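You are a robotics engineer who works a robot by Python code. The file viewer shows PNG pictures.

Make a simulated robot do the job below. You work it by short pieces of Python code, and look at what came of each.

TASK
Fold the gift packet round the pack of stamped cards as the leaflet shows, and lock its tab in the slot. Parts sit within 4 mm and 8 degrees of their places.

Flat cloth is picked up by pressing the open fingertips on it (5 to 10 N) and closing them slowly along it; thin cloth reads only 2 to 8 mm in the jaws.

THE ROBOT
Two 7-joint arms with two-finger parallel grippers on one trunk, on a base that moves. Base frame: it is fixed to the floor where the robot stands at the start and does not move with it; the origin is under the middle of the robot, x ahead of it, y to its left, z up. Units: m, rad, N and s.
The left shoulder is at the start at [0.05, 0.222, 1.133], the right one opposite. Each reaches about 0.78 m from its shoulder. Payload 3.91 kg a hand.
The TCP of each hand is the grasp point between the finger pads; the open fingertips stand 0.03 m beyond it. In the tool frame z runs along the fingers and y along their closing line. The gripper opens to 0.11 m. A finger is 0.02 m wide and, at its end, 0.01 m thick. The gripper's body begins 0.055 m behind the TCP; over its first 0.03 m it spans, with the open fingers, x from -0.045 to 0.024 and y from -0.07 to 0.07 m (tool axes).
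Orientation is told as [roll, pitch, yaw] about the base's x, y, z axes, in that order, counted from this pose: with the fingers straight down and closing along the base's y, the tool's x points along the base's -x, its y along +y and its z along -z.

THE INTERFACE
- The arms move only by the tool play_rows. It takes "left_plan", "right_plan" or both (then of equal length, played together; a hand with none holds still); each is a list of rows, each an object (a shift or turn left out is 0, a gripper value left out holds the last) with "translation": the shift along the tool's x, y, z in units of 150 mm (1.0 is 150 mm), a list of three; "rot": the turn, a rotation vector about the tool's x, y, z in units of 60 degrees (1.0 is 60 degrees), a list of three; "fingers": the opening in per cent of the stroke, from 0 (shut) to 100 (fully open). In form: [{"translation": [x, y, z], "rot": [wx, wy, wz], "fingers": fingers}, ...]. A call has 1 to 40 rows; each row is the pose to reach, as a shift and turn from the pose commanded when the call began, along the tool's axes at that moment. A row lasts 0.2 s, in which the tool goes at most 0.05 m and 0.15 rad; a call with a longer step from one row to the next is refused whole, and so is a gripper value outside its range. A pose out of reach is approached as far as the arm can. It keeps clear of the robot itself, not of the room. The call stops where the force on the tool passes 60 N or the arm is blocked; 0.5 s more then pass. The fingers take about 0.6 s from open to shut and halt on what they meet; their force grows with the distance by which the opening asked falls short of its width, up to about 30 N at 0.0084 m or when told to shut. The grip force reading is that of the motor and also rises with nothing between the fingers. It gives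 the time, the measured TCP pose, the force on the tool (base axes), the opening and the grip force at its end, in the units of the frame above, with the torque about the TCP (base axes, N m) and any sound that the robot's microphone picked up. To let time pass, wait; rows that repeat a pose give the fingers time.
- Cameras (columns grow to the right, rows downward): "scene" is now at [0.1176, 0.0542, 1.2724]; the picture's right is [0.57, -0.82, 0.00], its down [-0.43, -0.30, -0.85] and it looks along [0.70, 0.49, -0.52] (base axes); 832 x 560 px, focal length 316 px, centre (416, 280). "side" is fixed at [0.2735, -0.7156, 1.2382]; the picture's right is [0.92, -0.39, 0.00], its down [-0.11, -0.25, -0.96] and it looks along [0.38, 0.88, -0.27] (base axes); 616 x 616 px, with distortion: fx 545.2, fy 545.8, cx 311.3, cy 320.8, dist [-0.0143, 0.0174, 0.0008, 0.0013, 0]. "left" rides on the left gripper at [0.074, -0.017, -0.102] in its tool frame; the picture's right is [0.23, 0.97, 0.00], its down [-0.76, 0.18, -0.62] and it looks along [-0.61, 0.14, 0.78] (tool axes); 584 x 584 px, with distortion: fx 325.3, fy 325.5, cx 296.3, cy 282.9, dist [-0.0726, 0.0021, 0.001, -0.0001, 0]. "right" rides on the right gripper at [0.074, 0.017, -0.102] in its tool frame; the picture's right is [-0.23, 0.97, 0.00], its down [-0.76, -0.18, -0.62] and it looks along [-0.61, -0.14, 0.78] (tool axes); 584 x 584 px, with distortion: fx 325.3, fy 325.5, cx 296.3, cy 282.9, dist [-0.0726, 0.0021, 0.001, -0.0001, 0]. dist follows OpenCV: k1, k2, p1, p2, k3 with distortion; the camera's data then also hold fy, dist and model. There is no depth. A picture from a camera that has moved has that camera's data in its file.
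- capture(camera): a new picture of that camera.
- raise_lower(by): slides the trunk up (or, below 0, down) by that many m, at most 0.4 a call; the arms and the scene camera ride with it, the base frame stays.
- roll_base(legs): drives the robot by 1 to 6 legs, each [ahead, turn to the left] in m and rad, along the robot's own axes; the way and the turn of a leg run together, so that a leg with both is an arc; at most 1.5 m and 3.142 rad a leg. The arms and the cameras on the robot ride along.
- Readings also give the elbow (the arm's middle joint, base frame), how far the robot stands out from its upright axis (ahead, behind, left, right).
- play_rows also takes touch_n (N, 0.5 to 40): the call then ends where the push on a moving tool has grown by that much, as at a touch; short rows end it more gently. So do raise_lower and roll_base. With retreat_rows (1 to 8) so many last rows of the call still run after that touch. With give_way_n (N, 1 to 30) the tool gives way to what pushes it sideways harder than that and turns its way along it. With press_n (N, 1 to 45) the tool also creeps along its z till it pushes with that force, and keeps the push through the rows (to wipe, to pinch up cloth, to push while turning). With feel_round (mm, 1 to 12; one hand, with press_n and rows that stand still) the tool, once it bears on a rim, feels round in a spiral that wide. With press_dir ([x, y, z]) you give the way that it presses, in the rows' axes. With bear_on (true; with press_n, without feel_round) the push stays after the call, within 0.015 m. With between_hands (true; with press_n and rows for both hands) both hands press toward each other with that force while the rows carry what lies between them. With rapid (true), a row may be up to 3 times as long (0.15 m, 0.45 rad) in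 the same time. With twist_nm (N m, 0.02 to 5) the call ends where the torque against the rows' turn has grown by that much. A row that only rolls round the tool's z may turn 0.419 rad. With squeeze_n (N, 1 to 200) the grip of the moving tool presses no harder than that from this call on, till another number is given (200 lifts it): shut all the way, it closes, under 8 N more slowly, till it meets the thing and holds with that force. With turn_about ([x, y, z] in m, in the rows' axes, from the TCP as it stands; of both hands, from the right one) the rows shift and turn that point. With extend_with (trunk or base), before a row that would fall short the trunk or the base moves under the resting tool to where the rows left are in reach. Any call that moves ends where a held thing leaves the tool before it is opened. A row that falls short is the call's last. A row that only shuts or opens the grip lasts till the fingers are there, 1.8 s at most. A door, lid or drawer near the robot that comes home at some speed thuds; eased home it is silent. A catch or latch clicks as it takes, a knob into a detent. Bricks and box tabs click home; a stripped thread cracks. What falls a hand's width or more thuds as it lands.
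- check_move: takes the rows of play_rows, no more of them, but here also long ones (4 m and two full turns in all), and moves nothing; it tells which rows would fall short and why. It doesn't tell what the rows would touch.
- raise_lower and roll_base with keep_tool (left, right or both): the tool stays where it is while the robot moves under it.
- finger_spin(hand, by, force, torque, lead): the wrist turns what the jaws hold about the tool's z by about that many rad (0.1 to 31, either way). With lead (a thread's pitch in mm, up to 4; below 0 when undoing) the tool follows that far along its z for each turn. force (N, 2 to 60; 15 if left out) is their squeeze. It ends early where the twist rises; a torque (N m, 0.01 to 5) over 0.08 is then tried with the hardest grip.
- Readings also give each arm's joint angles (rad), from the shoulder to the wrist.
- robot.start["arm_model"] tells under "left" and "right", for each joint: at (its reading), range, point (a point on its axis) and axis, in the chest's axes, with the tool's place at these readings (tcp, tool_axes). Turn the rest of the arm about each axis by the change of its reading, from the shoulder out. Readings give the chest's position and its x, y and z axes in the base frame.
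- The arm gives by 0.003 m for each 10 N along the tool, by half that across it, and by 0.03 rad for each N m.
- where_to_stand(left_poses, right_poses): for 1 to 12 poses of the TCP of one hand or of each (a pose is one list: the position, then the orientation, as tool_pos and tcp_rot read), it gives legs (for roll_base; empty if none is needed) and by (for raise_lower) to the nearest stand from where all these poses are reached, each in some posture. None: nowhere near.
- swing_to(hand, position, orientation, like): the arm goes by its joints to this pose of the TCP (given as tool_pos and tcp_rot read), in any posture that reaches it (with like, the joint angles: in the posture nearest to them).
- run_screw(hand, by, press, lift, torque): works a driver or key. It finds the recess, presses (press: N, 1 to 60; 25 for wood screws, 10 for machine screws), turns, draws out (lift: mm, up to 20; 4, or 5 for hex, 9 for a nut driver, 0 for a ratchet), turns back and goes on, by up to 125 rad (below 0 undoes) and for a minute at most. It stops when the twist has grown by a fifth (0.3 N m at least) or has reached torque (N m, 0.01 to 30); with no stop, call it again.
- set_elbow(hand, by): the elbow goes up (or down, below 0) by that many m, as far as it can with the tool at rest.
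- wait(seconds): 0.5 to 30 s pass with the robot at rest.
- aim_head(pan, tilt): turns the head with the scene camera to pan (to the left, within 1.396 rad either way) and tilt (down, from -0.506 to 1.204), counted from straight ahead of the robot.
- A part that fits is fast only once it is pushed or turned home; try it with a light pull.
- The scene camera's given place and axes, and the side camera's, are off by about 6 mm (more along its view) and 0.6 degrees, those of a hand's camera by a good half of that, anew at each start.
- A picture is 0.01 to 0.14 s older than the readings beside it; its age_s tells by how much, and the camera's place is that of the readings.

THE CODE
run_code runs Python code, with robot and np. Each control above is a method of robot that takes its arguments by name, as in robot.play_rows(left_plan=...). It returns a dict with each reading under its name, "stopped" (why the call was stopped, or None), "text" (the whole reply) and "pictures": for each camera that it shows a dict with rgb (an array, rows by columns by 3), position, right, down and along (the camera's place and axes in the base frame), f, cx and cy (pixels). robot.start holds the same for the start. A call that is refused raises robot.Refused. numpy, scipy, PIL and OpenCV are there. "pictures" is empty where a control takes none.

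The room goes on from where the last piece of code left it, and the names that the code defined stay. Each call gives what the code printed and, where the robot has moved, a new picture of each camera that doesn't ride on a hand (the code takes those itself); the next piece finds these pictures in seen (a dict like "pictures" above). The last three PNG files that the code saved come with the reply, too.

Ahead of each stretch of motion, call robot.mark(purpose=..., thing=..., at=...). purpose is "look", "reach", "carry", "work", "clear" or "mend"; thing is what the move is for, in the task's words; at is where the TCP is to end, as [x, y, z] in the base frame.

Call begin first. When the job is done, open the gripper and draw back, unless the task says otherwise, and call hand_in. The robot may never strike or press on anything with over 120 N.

Request:
begin()

```text
The code runs in /workdir/runs/start0.
clock: 0.0
left_tool_pos: [0.2849, 0.3198, 1.0804]
left_tcp_rot: [-0.001, -0.002, 0.003]
left_contact_force: [-0.3, 0.7, 0.3]
left_moment: [-0.02, 0.0, -0.03]
left_gripper_width: 0.1099
left_gripper_force: 0.1
left_joint angles: [0.159, 2.058, 0.161, 2.251, -0.995, 1.508, -2.477]
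left_elbow: [0.047, 0.4833, 1.2765]
right_tool_pos: [0.2787, 0.0266, 1.1501]
right_tcp_rot: [0.0, -0.001, 0.001]
right_contact_force: [0.4, 0.3, 0.4]
right_moment: [-0.03, 0.01, 0.01]
right_gripper_width: 0.1098
right_gripper_force: 0.0
right_joint angles: [1.923, 0.127, -1.182, 1.799, -1.11, 1.885, -1.325]
right_elbow: [0.3254, -0.2398, 1.2454]
trunk travel left (down, up): [-0.375, 0.107]
robot x, y, heading: [-0.0023, 0.0002, -0.002]
stands out: [0.392, 0.293, 0.558, 0.302]
chest position: [-0.0002, 0.0011, 1.1338]
chest axes: [[1.0, 0.0, 0.0], [0.0, 1.0, 0.0], [0.0, 0.0, 1.0]]
head pan, tilt: [0.611, 0.553]
at 0 s; pictures: scene, side
```

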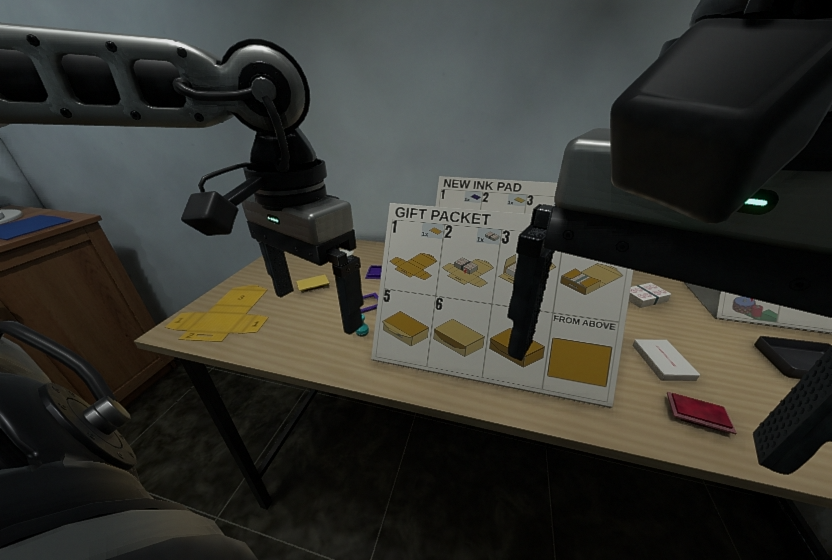

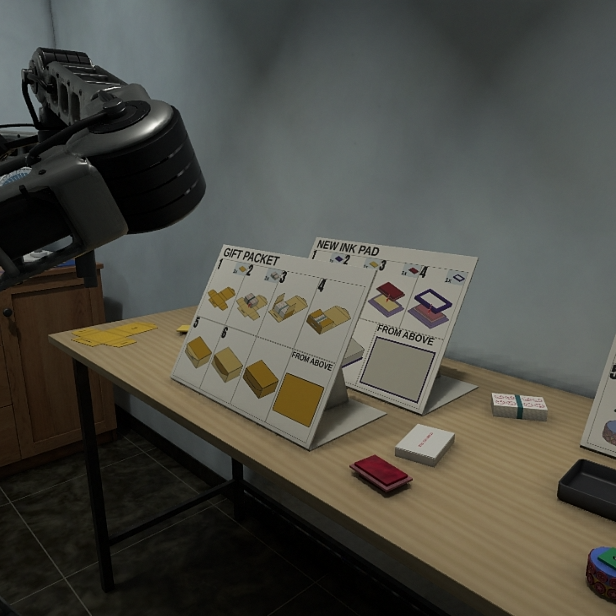

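```python
from PIL import Image
import cv2, json
print(robot.start.keys())
def save(im,name,box=None,s=1):
    im=Image.fromarray(im)
    if box: im=im.crop(box)
    if s!=1: im=im.resize((int(im.width*s),int(im.height*s)),Image.LANCZOS)
    im.save(name)
P=robot.start['pictures']
for k in P: print(k,{a:b for a,b in P[k].items() if a!='rgb'})
save(P['scene']['rgb'],'a.png',(360,170,650,420),4)
save(P['side']['rgb'],'b.png',(160,225,490,460),4)
L=robot.capture(camera='left'); R=robot.capture(camera='right')
print(L.keys()); print(L['text'])
save(np.hstack([L['pictures']['left']['rgb'],R['pictures']['right']['rgb']]),'c.png')
print(robot.start['arm_model'])
```

```text
dict_keys(['stopped', 'text', 'clock', 'left_tool_pos', 'left_tcp_rot', 'left_contact_force', 'left_moment', 'left_gripper_width', 'left_gripper_force', 'left_joint angles', 'left_elbow', 'right_tool_pos', 'right_tcp_rot', 'right_contact_force', 'right_moment', 'right_gripper_width', 'right_gripper_force', 'right_joint angles', 'right_elbow', 'trunk travel left (down, up)', 'robot x, y, heading', 'stands out', 'chest position', 'chest axes', 'head pan, tilt', 'pictures', 'arm_model'])
scene {'position': array([0.1176, 0.0542, 1.2724]), 'right': array([ 0.5731, -0.8195,  0.    ]), 'down': array([-0.43  , -0.3008, -0.8512]), 'along': array([ 0.6975,  0.4879, -0.5248]), 'f': 315.8, 'cx': 416.0, 'cy': 280.0, 'age_s': 0.025}
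right {'position': array([0.2032, 0.0411, 1.2526]), 'right': array([2.272e-01, 9.739e-01, 3.000e-04]), 'down': array([ 0.7614, -0.1779,  0.6235]), 'along': array([ 0.6072, -0.1414, -0.7818]), 'f': 325.3, 'cx': 296.3, 'cy': 282.9, 'fy': 325.5, 'dist': array([-0.0726,  0.0021,  0.001 , -0.0001,  0.    ]), 'model': 'radial', 'age_s': 0.041}
left {'position': array([0.2112, 0.3019, 1.1799]), 'right': array([-0.2293,  0.9733, -0.001 ]), 'down': array([0.7607, 0.1798, 0.6238]), 'along': array([ 0.6073,  0.1423, -0.7816]), 'f': 325.3, 'cx': 296.3, 'cy': 282.9, 'fy': 325.5, 'dist': array([-0.0726,  0.0021,  0.001 , -0.0001,  0.    ]), 'model': 'radial', 'age_s': 0.051}
side {'position': array([ 0.2735, -0.7156,  1.2382]), 'right': array([ 0.9199, -0.3921,  0.    ]), 'down': array([-0.1071, -0.2513, -0.962 ]), 'along': array([ 0.3772,  0.8849, -0.2732]), 'f': 545.2, 'cx': 311.3, 'cy': 320.8, 'fy': 545.8, 'dist': array([-0.0143,  0.0174,  0.0008,  0.0013,  0.    ]), 'model': 'radial', 'age_s': 0.081}
dict_keys(['stopped', 'text', 'taken', 'pictures'])
taken
{'left': {'at': [0.15865, 2.05739, 0.16057, 2.25095, -0.99414, 1.50866, -2.47662], 'range': [[-1.15192, 2.96706], [-0.40143, 2.56563], [-2.56563, 2.56563], [0.03491, 2.51327], [-2.86234, 2.86234], [-2.00713, 2.00713], [-3.00197, 3.00197]], 'point': [[0.05, 0.1578, 0.0], [0.05, 0.2222, 0.0], [0.0434, 0.3012, 0.0412], [0.0471, 0.4838, 0.1433], [0.1304, 0.44, 0.1486], [0.2846, 0.3198, 0.1367], [0.2846, 0.3198, 0.0817]], 'axis': [[0.0, -1.0, 0.0], [0.9875, 0.0, 0.1579], [0.0738, -0.884, -0.4617], [0.2956, 0.4616, -0.8364], [-0.787, 0.614, 0.0607], [0.6152, 0.7884, 0.0007], [-0.0016, 0.0003, 1.0]], 'slides': [False, False, False, False, False, False, False], 'tcp': [0.2849, 0.3197, -0.0533], 'tool_axes': [[-1.0, -0.0023, -0.0016], [-0.0023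, 1.0, -0.0003], [0.0016, -0.0003, -1.0]]}, 'right': {'at': [1.92405, 0.12706, -1.18141, 1.79926, -1.10968, 1.88478, -1.3254], 'range': [[-1.15192, 2.96706], [-0.40143, 2.56563], [-2.56563, 2.56563], [0.03491, 2.51327], [-2.86234, 2.86234], [-2.00713, 2.00713], [-3.00197, 3.00197]], 'point': [[0.05, -0.1578, 0.0], [0.05, -0.2222, 0.0], [0.1331, -0.2336, 0.0306], [0.3265, -0.2416, 0.1101], [0.3232, -0.1549, 0.147], [0.2779, 0.0258, 0.2075], [0.278, 0.0258, 0.1525]], 'axis': [[0.0, -1.0, 0.0], [0.346, 0.0, -0.9382], [0.9307, -0.1268, 0.3432], [-0.3652, -0.3766, 0.8514], [-0.2315, 0.9225, 0.3087], [-0.97, -0.2431, -0.0011], [0.0011, 0.0002, -1.0]], 'slides': [False, False, False, False, False, False, False], 'tcp': [0.2781, 0.0258, 0.0175], 'tool_axes': [[-1.0, -0.0002, -0.0011], [-0.0002, 1.0, 0.0002], [0.0011, 0.0002, -1.0]]}}
at 0 s; pictures: a.png, b.png, c.png
```

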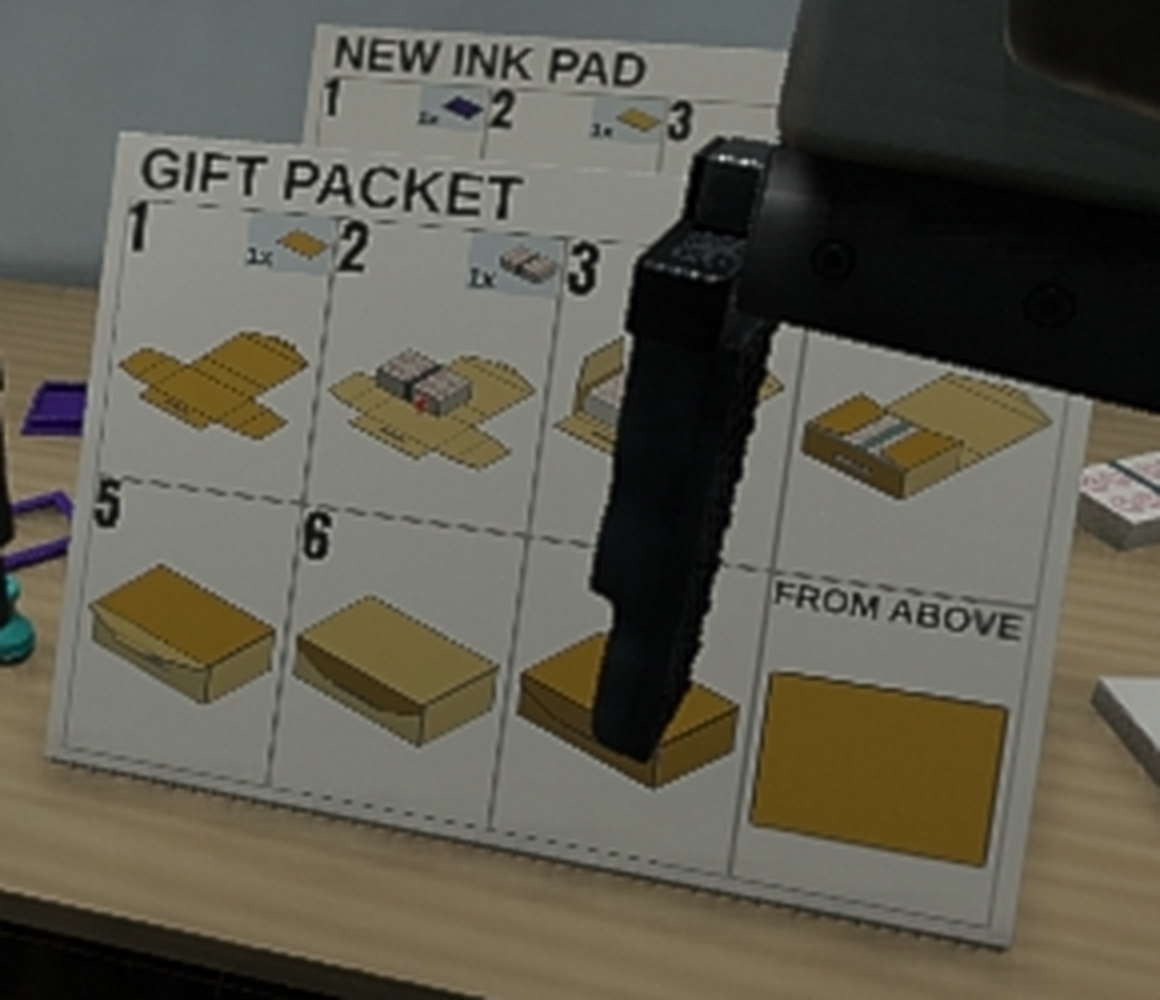

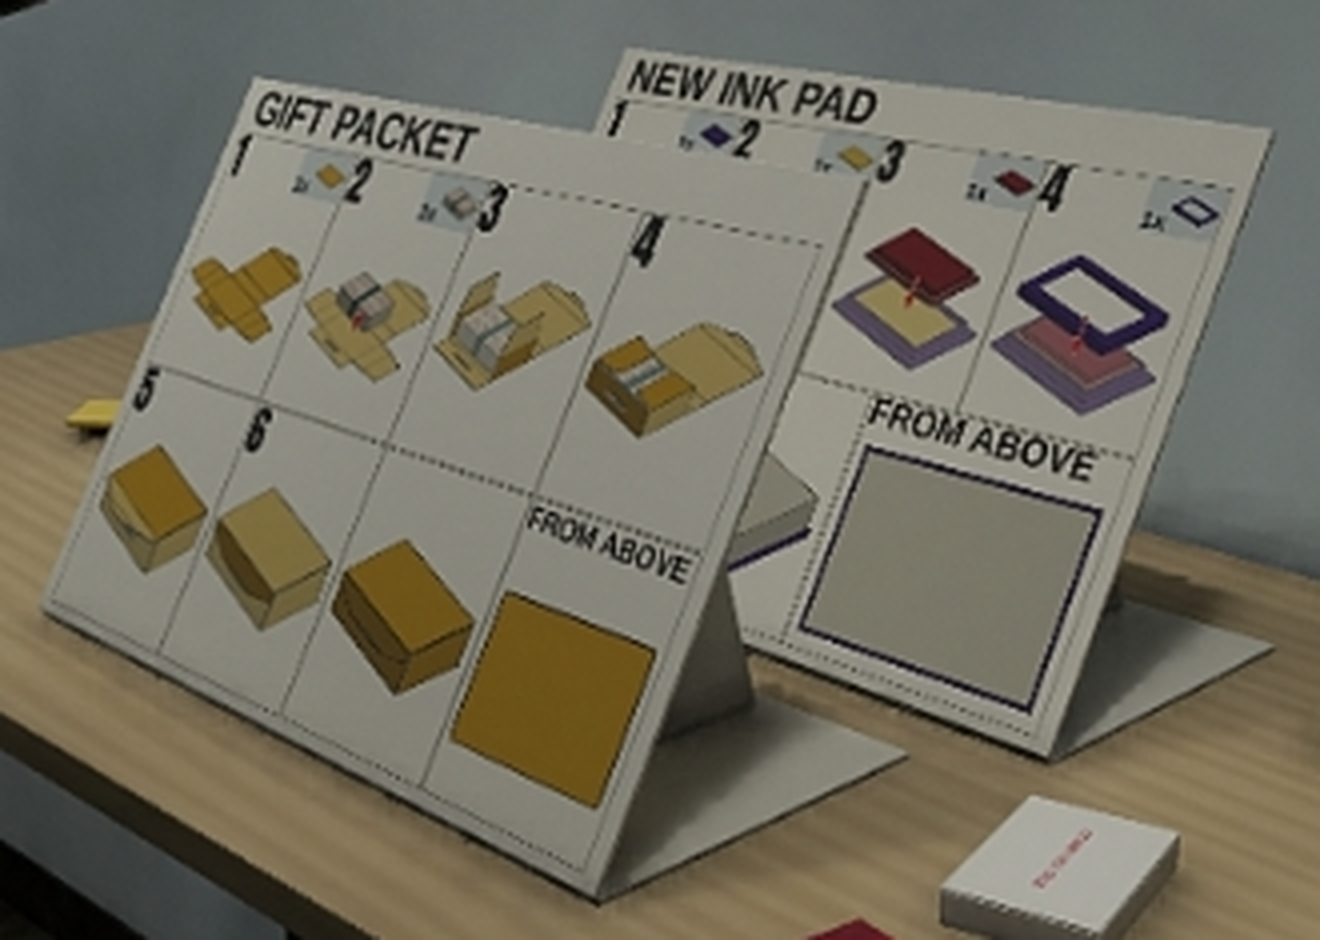

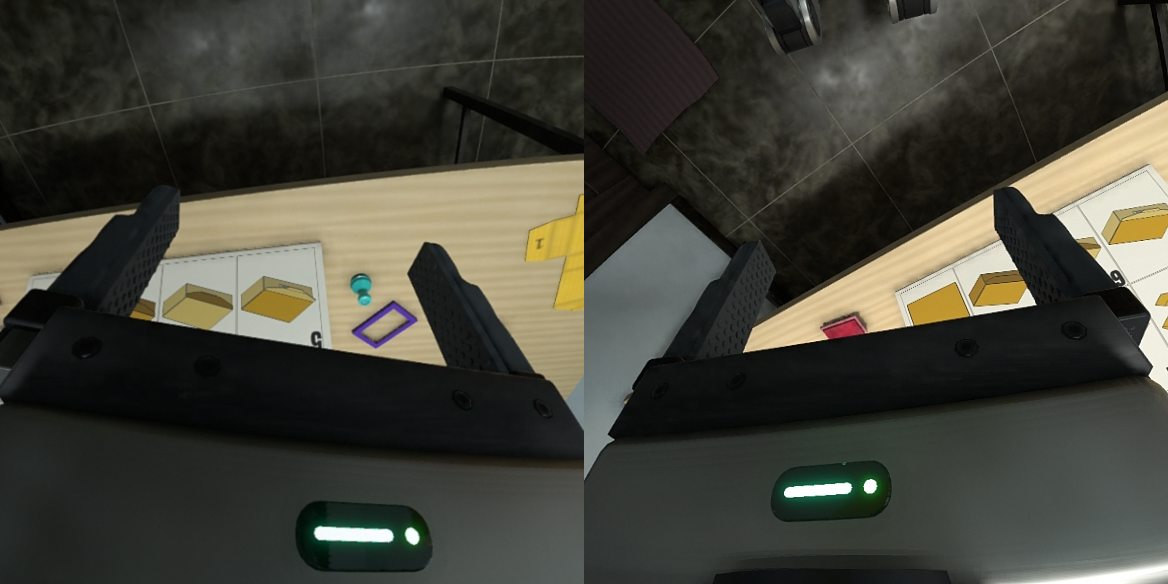

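```python
from scipy.spatial.transform import Rotation as Rot
np.set_printoptions(precision=4,suppress=True,linewidth=160)
def KD(c):
    K=np.array([[c['f'],0,c['cx']],[0,c.get('fy',c['f']),c['cy']],[0,0,1.]])
    D=np.array(c.get('dist',np.zeros(5)),float); return K,D
def RC(c): 
    M=np.array([c['right'],c['down'],c['along']],float)
    U,_,V=np.linalg.svd(M); return U@V
def ray(c,uv):
    K,D=KD(c); p=cv2.undistortPoints(np.array([[uv]],float),K,D)[0,0]
    d=RC(c).T@np.array([p[0],p[1],1]); return np.array(c['position'],float),d/np.linalg.norm(d)
def onz(c,uv,z):
    o,d=ray(c,uv); return o+d*(z-o[2])/d[2]
def proj(c,X):
    K,D=KD(c); X=np.atleast_2d(np.array(X,float)); Y=(X-c['position'])@RC(c).T
    return cv2.projectPoints(Y,np.zeros(3),np.zeros(3),K,D)[0][:,0]
def tri(*obs):
    A=np.zeros((3,3));b=np.zeros(3);rs=[ray(c,uv) for c,uv in obs]
    for o,d in rs:
        M=np.eye(3)-np.outer(d,d);A+=M;b+=M@o
    X=np.linalg.solve(A,b); return X,[float(np.linalg.norm(np.cross(X-o,d))) for o,d in rs]
S0=P['scene'];D0=P['side'];L0=L['pictures']['left'];R0=R['pictures']['right']
print('leaflet BL',tri((S0,(372,359)),(D0,(171,378)),(L0,(322,241))))
print('leaflet BR',tri((S0,(612,406)),(D0,(309.5,450)),(R0,(896-584,291))))
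print('table corner',tri((S0,(135,340)),(D0,(48,336))))
print('pack',tri((S0,(650,291)),(D0,(519,400))))
print('white',tri((S0,(666,357)),(D0,(425,440))))
save(S0['rgb'],'a.png',(130,260,390,370),5)
save(S0['rgb'],'b.png',(610,260,770,450),6)
save(D0['rgb'],'c.png',(380,370,580,480),6)
```

```text
leaflet BL (array([0.4252, 0.3829, 0.8123]), [0.009251033853743333, 0.004824702440696039, 0.005020257785208647])
leaflet BR (array([ 0.5698, -0.0174,  0.8183]), [0.007790097379277897, 0.0035110473971559945, 0.004765574408152842])
table corner (array([0.179 , 0.8238, 0.8111]), [0.01031600943453391, 0.010316009434533922])
pack (array([ 0.9585, -0.0449,  0.8464]), [0.00446449355074738, 0.00446449355074726])
white (array([ 0.7355, -0.085 ,  0.8347]), [0.004317058777169582, 0.004317058777169663])
at 0 s; pictures: a.png, b.png, c.png
```

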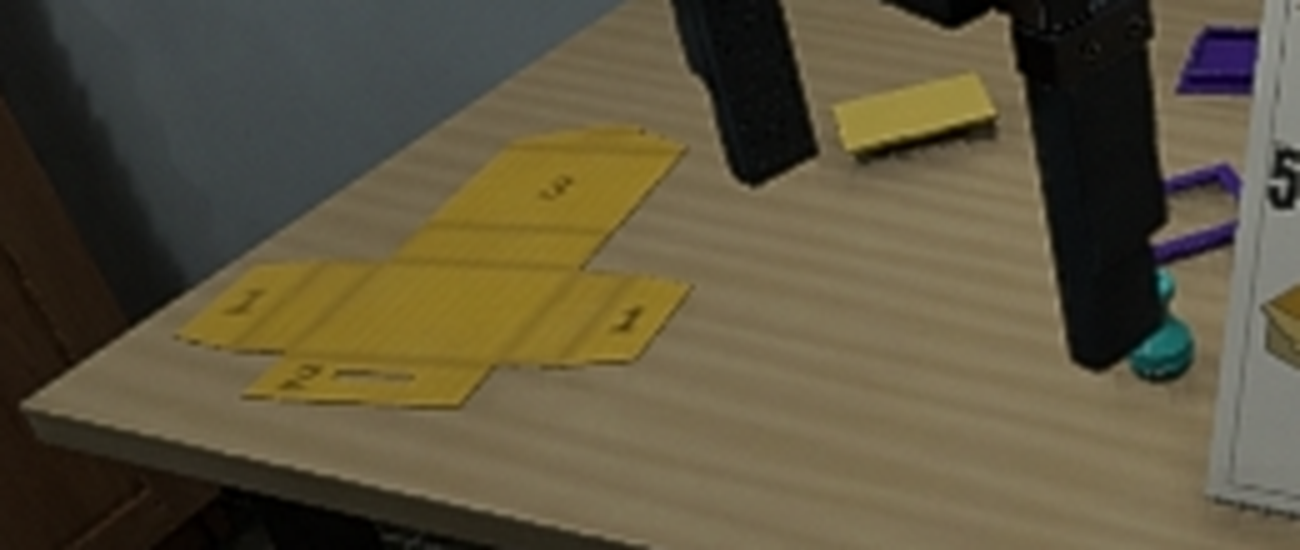

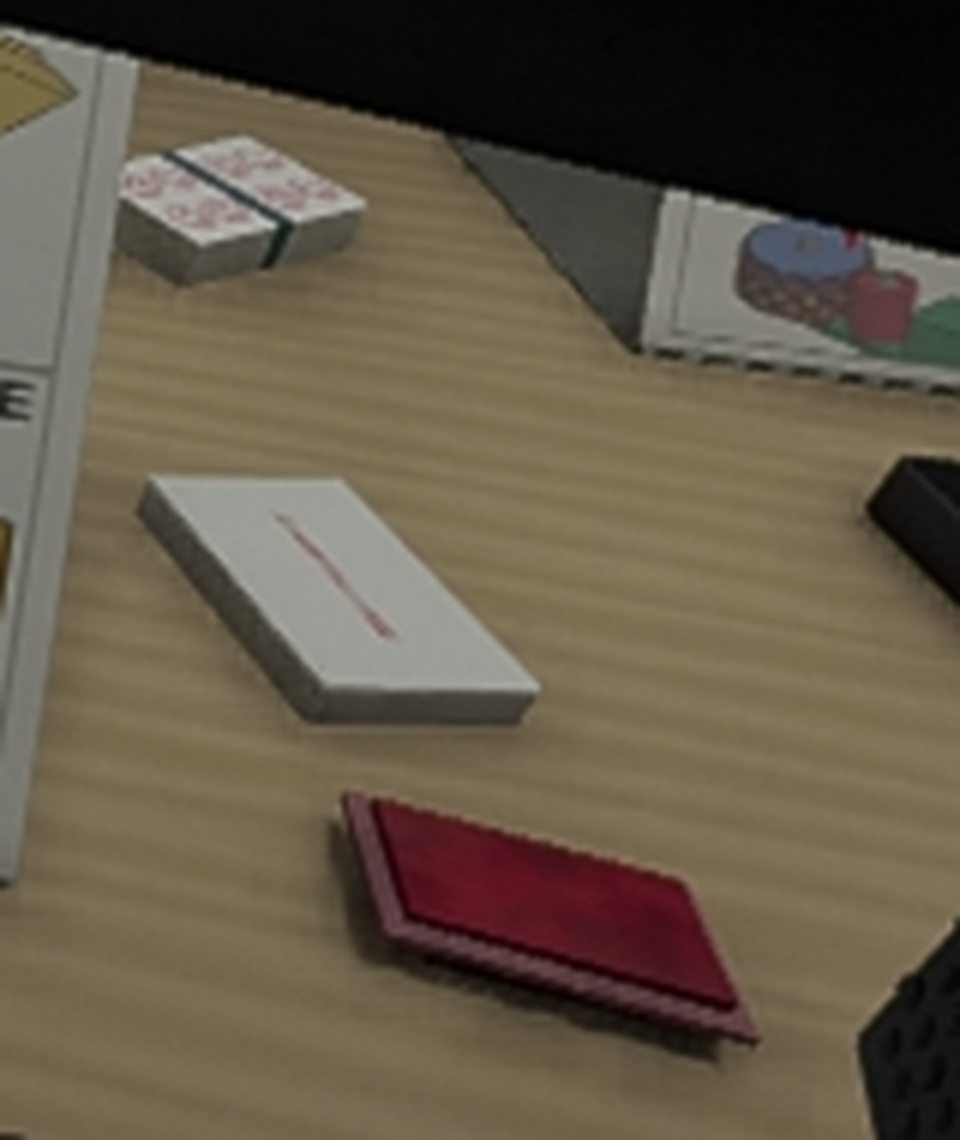

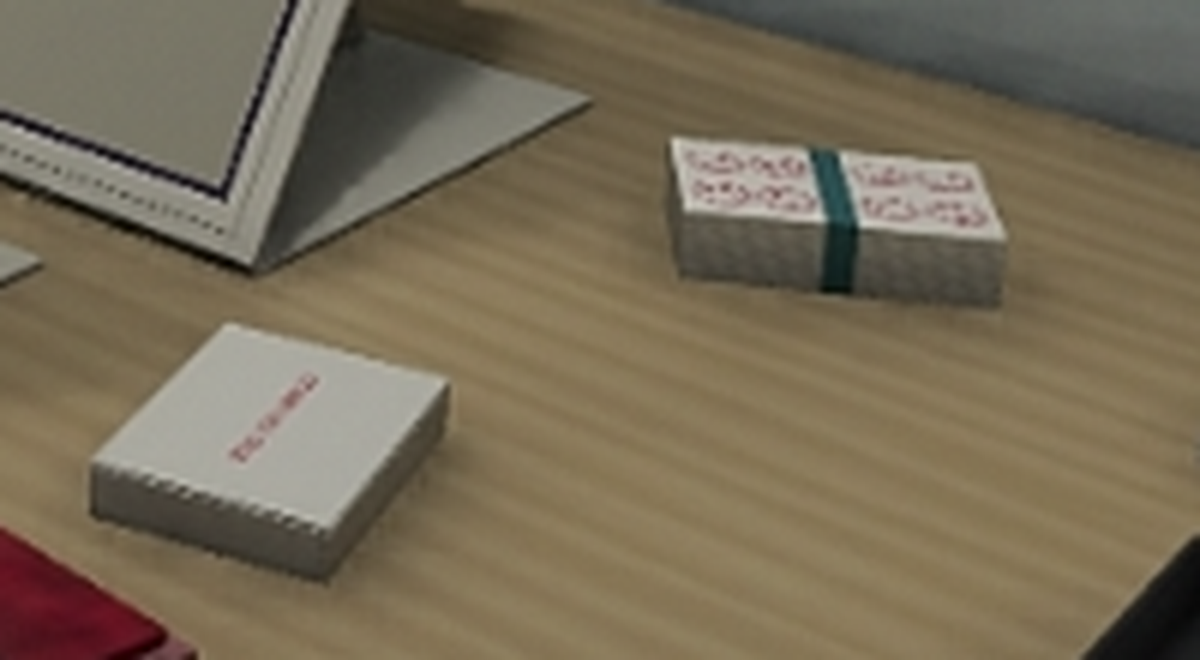

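```python
def ortho(c,z,x0,x1,y0,y1,res,Rz=0,org=(0,0)):
    # image: up = +x, left = +y (in frame rotated by Rz about org)
    xs=np.arange(x1,x0,-res);ys=np.arange(y1,y0,-res)
    X,Y=np.meshgrid(xs,ys,indexing='ij')
    cs,sn=np.cos(Rz),np.sin(Rz)
    W=np.stack([org[0]+cs*X-sn*Y,org[1]+sn*X+cs*Y,np.full_like(X,z)],-1).reshape(-1,3)
    K,D=KD(c);Q=(W-c['position'])@RC(c).T
    x=Q[:,0]/Q[:,2];y=Q[:,1]/Q[:,2];r2=x*x+y*y
    k=1+D[0]*r2+D[1]*r2*r2
    xd=x*k+2*D[2]*x*y+D[3]*(r2+2*x*x);yd=y*k+D[2]*(r2+2*y*y)+2*D[3]*x*y
    u=K[0,0]*xd+K[0,2];v=K[1,1]*yd+K[1,2]
    bad=(Q[:,2]<0.01)|(r2>3.5);u[bad]=-10
    return cv2.remap(c['rgb'],u.reshape(X.shape).astype('f'),v.reshape(X.shape).astype('f'),cv2.INTER_CUBIC)
def grid(im,x0,x1,y0,y1,res,step):
    im=im.copy()
    for x in np.arange(np.ceil(x0/step)*step,x1,step):
        r=int(round((x1-x)/res));cv2.line(im,(0,r),(im.shape[1],r),(0,255,255),1);cv2.putText(im,'%.2f'%x,(2,r-2),0,0.4,(255,255,255),1)
    for y in np.arange(np.ceil(y0/step)*step,y1,step):
        q=int(round((y1-y)/res));cv2.line(im,(q,0),(q,im.shape[0]),(0,255,255),1);cv2.putText(im,'%.2f'%y,(q+2,12),0,0.4,(255,255,255),1)
    return im
a=(-0.2,1.3,-0.7,1.3,0.0016)
save(grid(ortho(S0,0.815,*a),*a,0.1),'a.png')
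save(grid(ortho(D0,0.815,*a),*a,0.1),'b.png')
for n,uv in dict(fl=(178.5,339.5),fr=(222.5,341.5),bl=(187,330.5),br=(228.5,333),bl2=(207.5,312.5),br2=(246,314),lidl=(231,290),lidr=(267,289.5)).items(): print(n,onz(S0,uv,0.815))
```

```text
fl [0.2414 0.7535 0.815 ]
fr [0.2915 0.6711 0.815 ]
bl [0.2651 0.7698 0.815 ]
br [0.3129 0.6872 0.815 ]
bl2 [0.3229 0.7996 0.815 ]
br2 [0.3719 0.7195 0.815 ]
lidl [0.4062 0.8487 0.815 ]
lidr [0.4618 0.7734 0.815 ]
at 0 s; pictures: a.png, b.png
```

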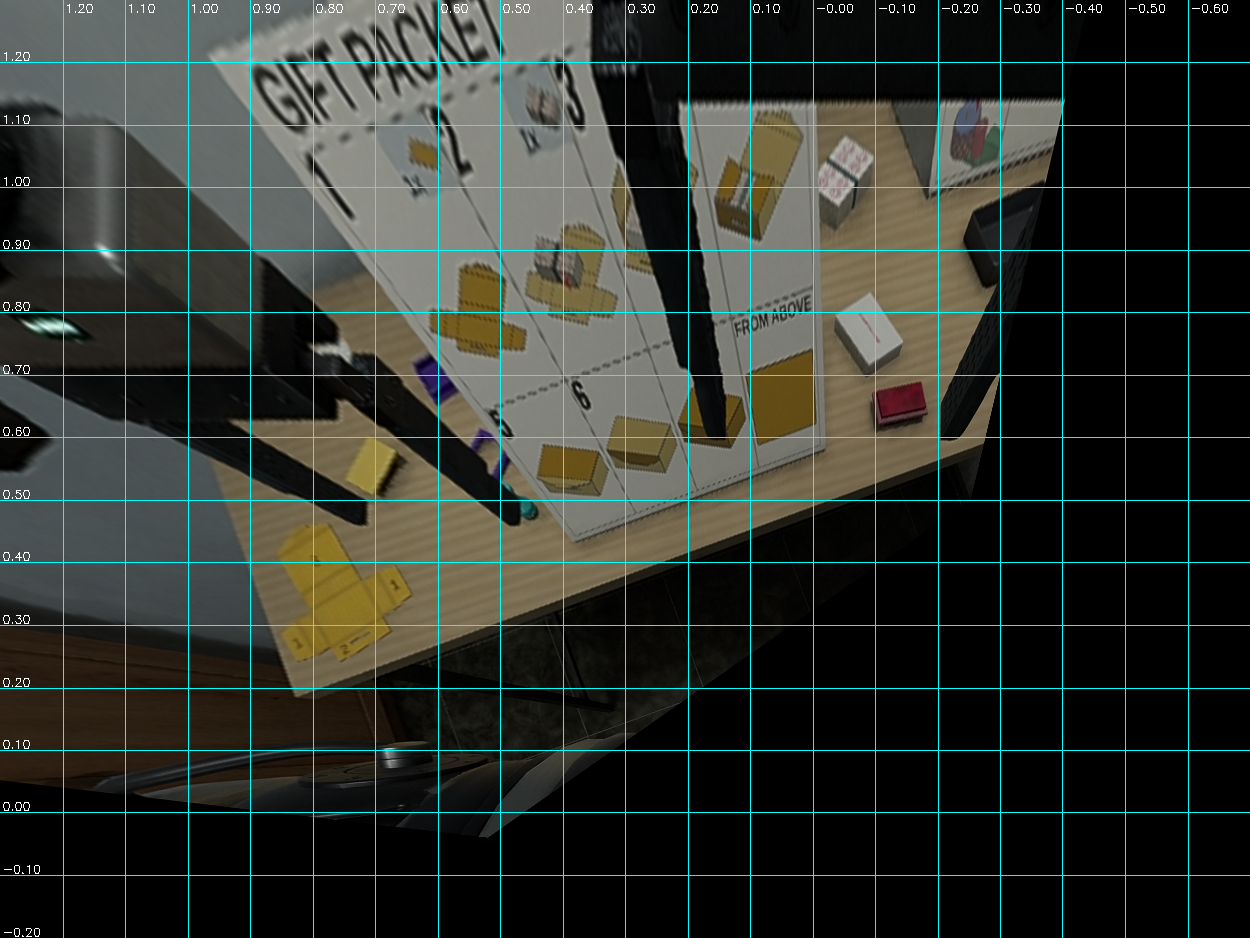

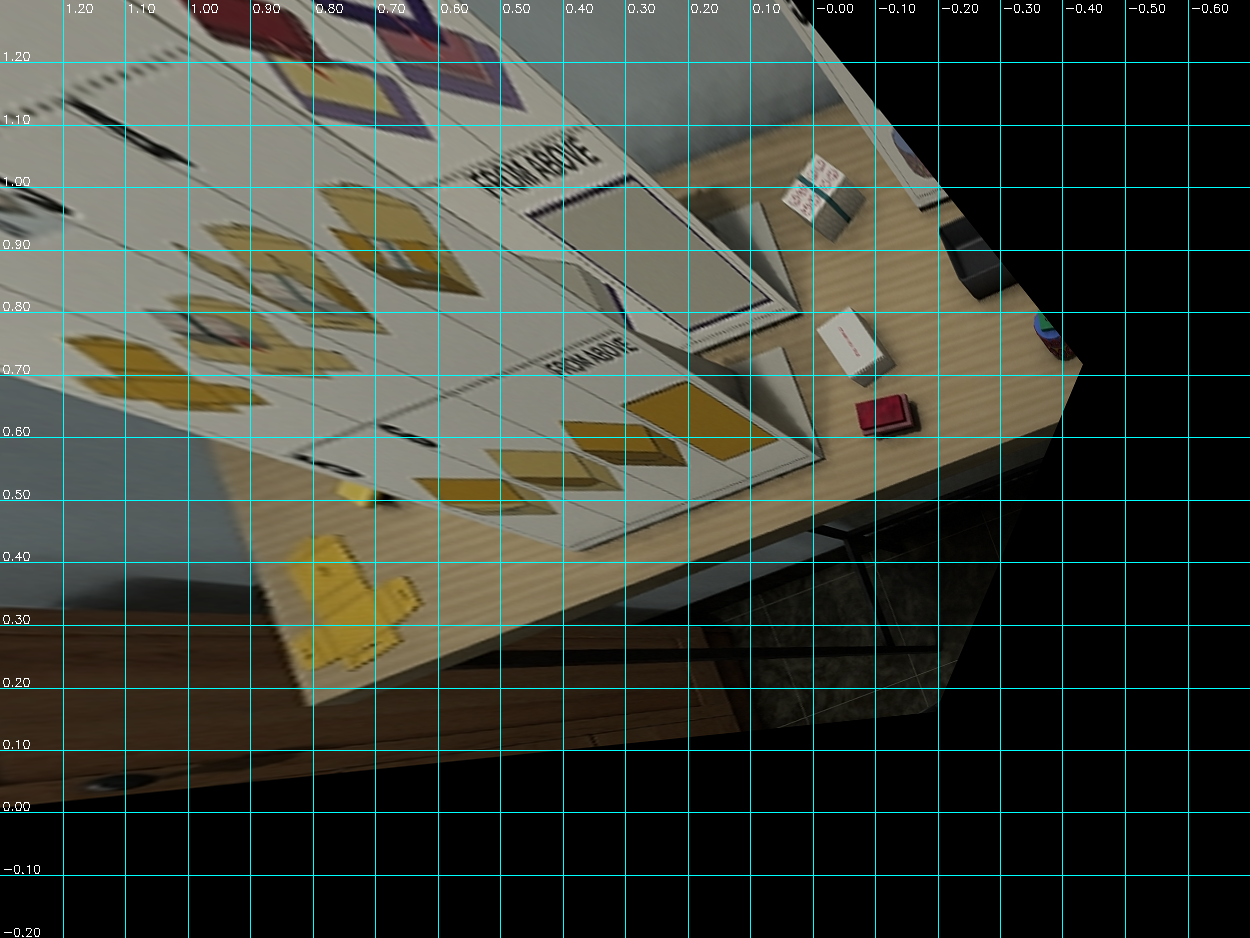

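```python
def gam(im,g=0.5): return (255*(im/255.)**g).astype('uint8')
save(gam(S0['rgb']),'a.png',None,1.6)
save(gam(D0['rgb']),'b.png',None,1.6)
a=(-0.6,1.4,-1.0,1.8,0.0028)
ims=[gam(ortho(c,0.0,*a)) for c in (S0,D0,L0,R0)]
ims=[grid(i,*a,0.2) for i in ims]
save(np.vstack([np.hstack(ims[:2]),np.hstack(ims[2:])]),'c.png')
```

```text
at 0 s; pictures: a.png, b.png, c.png
```

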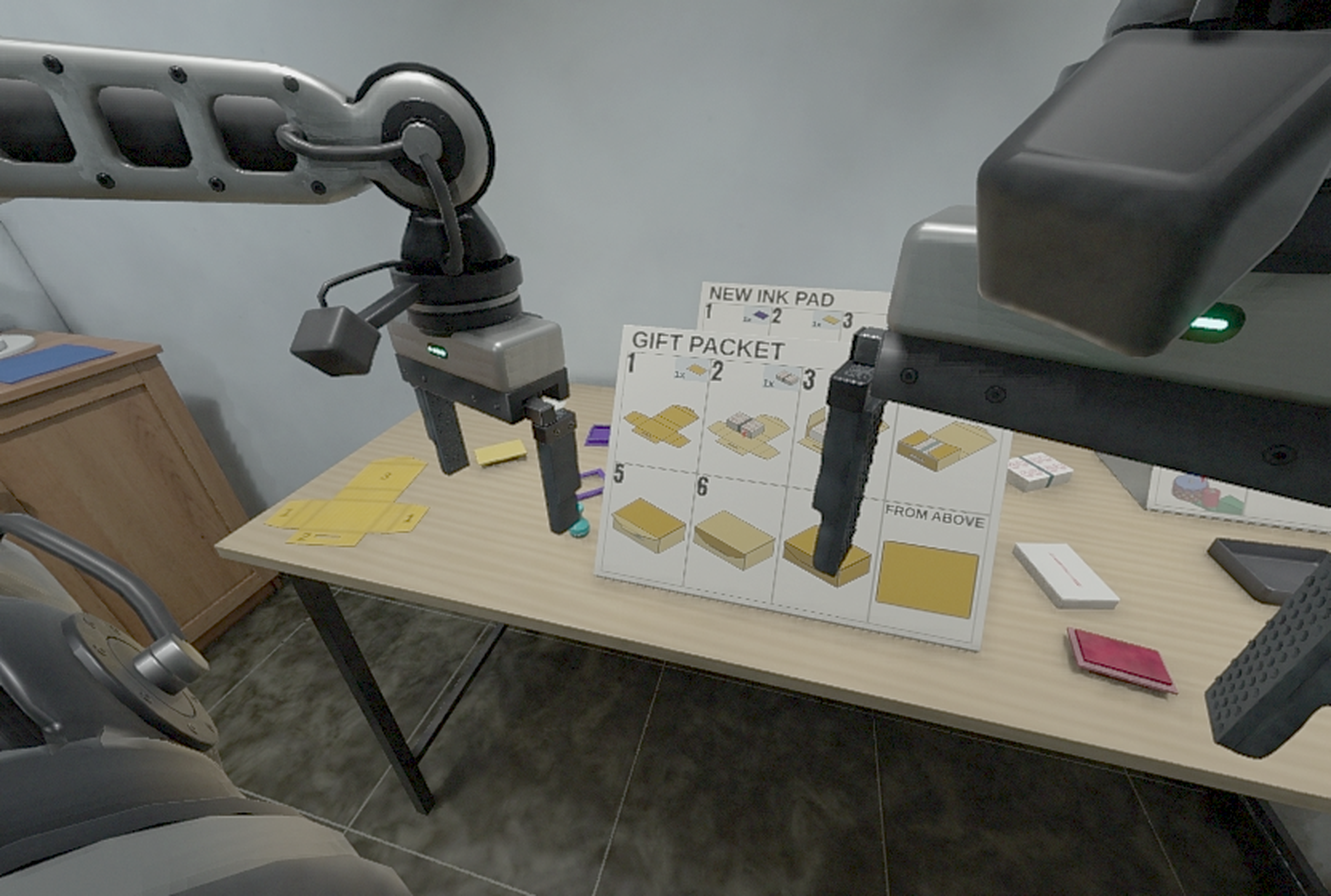

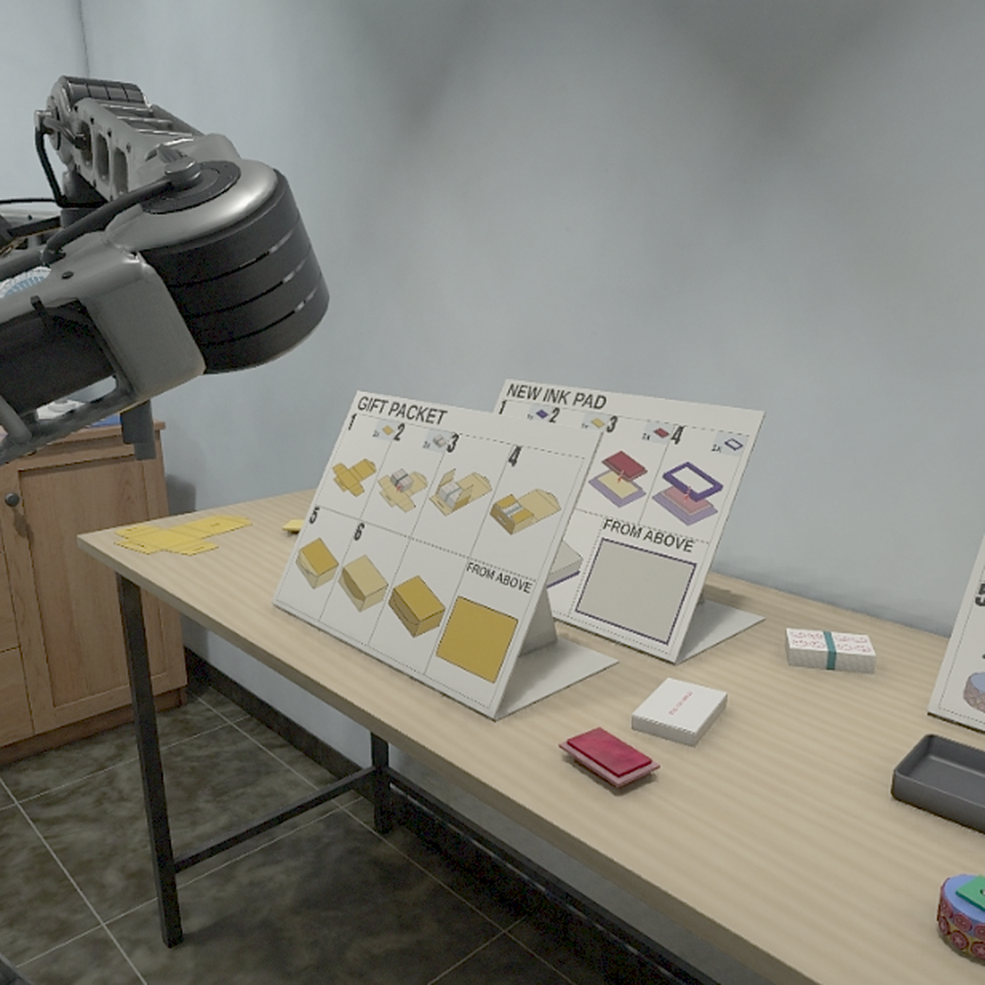

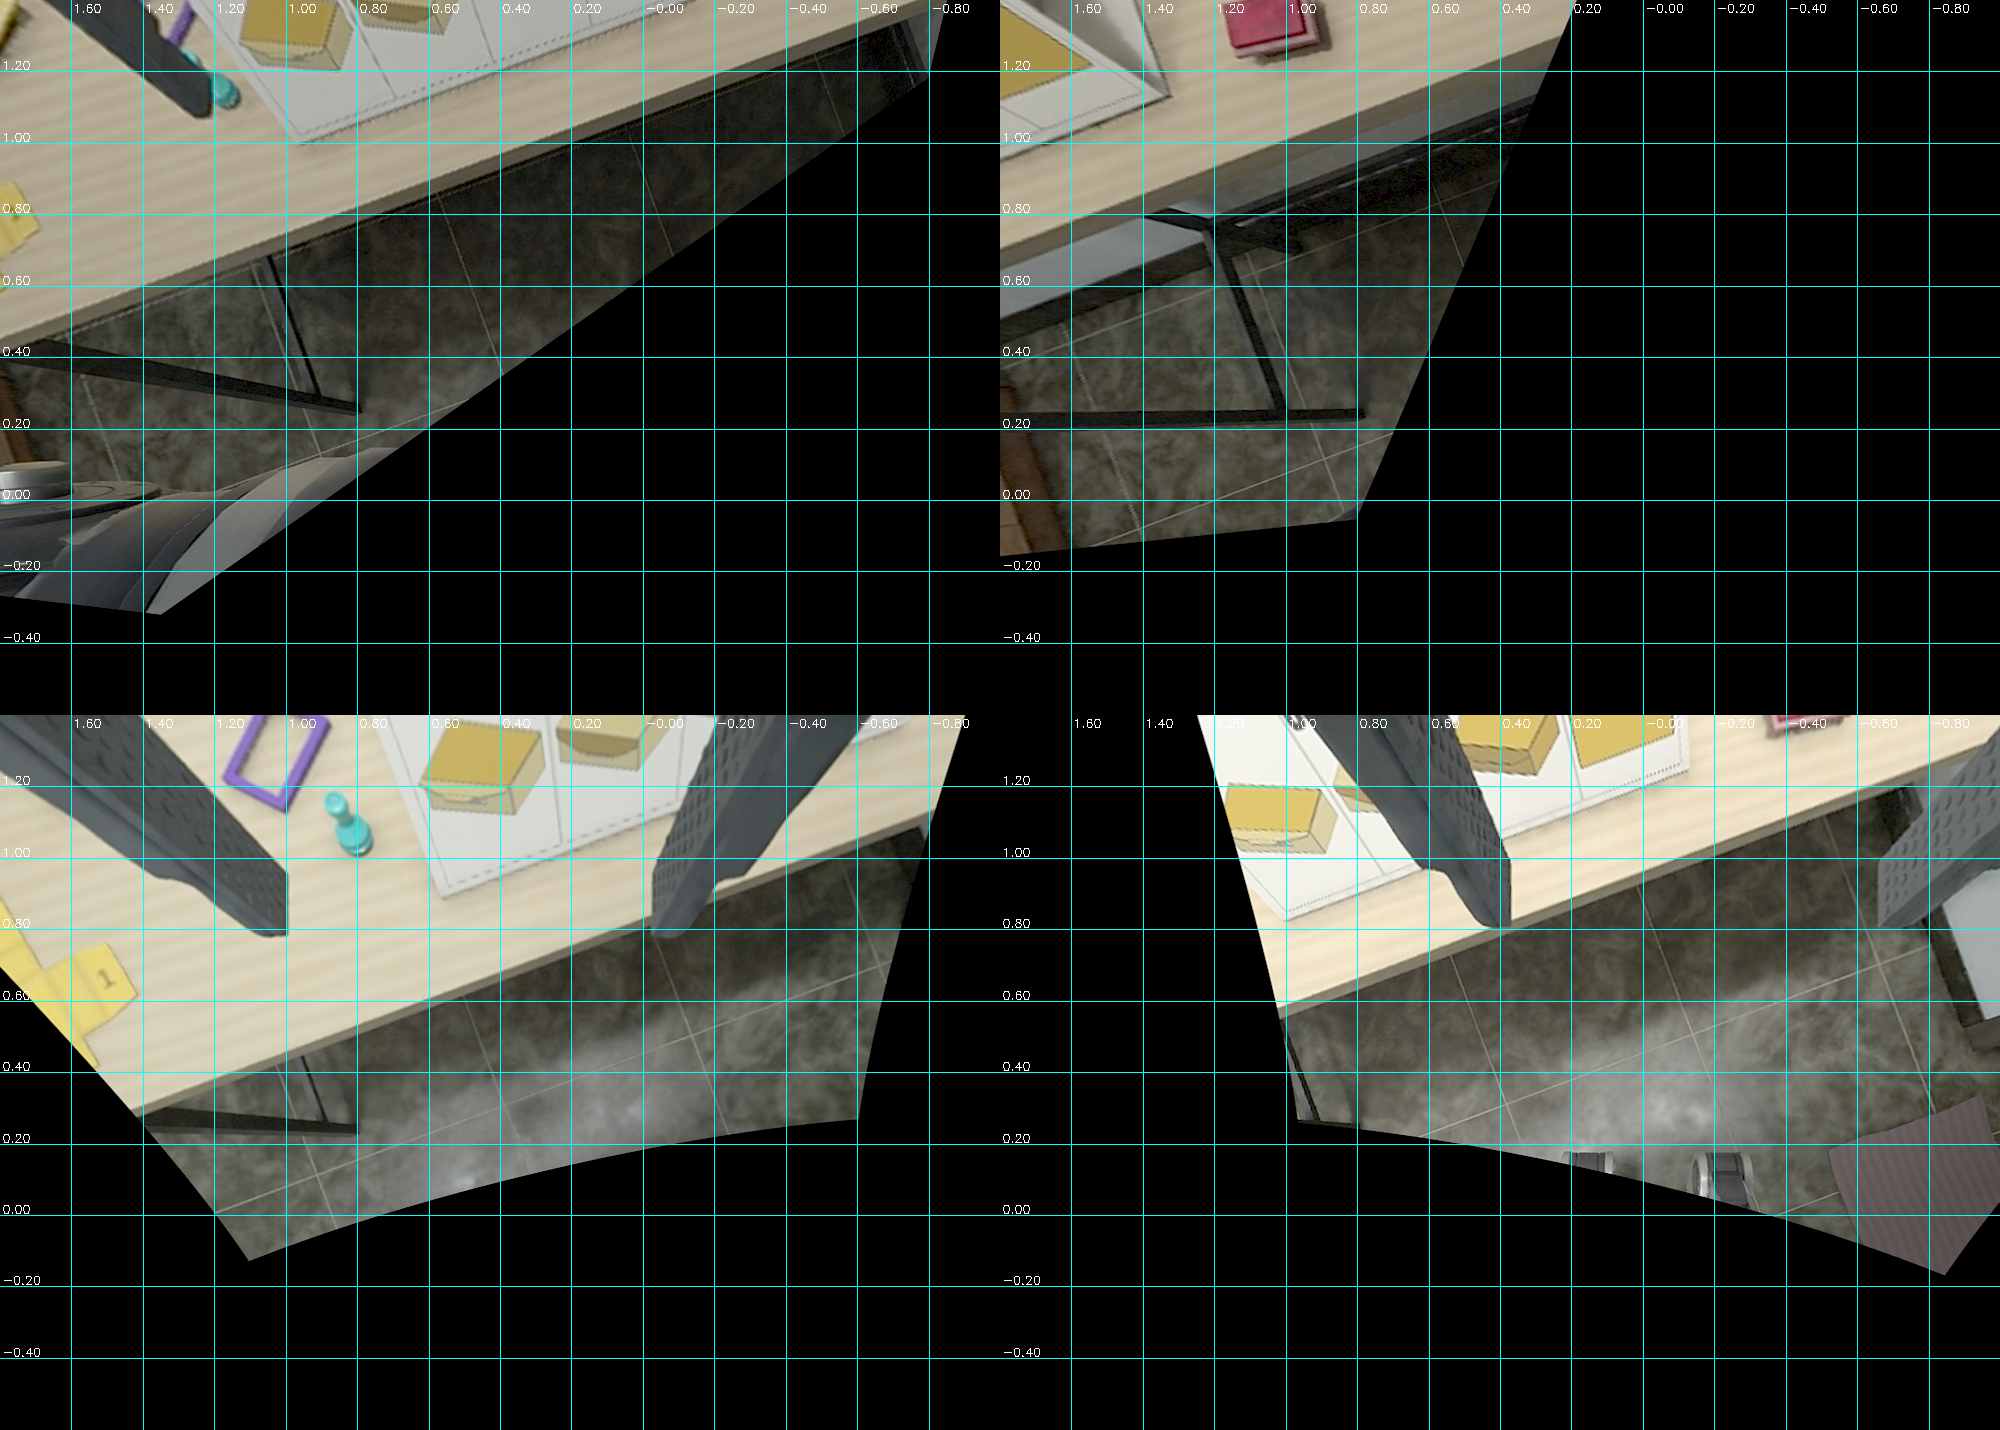

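```python
robot.mark(purpose='look',thing='floor and table at the pack of stamped cards',at=[0.2787,0.0266,1.1501])
r=robot.aim_head(pan=-0.75,tilt=0.75)
print(r['text'])
S1=robot.capture(camera='scene')['pictures']['scene']
save(gam(S1['rgb']),'a.png',None,1.6)
```

```text
clock: 1.9
left_tool_pos: [0.2849, 0.3198, 1.0804]
left_tcp_rot: [-0.001, -0.002, 0.003]
left_contact_force: [-0.3, -0.1, -0.5]
left_moment: [0.0, 0.04, 0.03]
left_gripper_width: 0.1099
left_gripper_force: 0.2
left_joint angles: [0.159, 2.058, 0.161, 2.251, -0.995, 1.508, -2.477]
left_elbow: [0.047, 0.4833, 1.2765]
right_tool_pos: [0.2787, 0.0266, 1.1501]
right_tcp_rot: [0.0, -0.001, 0.001]
right_contact_force: [0.0, 0.2, 0.0]
right_moment: [0.0, 0.0, 0.02]
right_gripper_width: 0.1098
right_gripper_force: 0.0
right_joint angles: [1.923, 0.127, -1.182, 1.799, -1.11, 1.885, -1.325]
right_elbow: [0.3254, -0.2398, 1.2454]
trunk travel left (down, up): [-0.375, 0.107]
robot x, y, heading: [-0.0023, 0.0002, -0.002]
stands out: [0.392, 0.293, 0.558, 0.302]
chest position: [-0.0002, 0.0011, 1.1338]
chest axes: [[1.0, 0.0, 0.0], [0.0, 1.0, 0.0], [0.0, 0.0, 1.0]]
head pan, tilt: [-0.752, 0.752]
at 2 s; pictures: scene, side, a.png
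```

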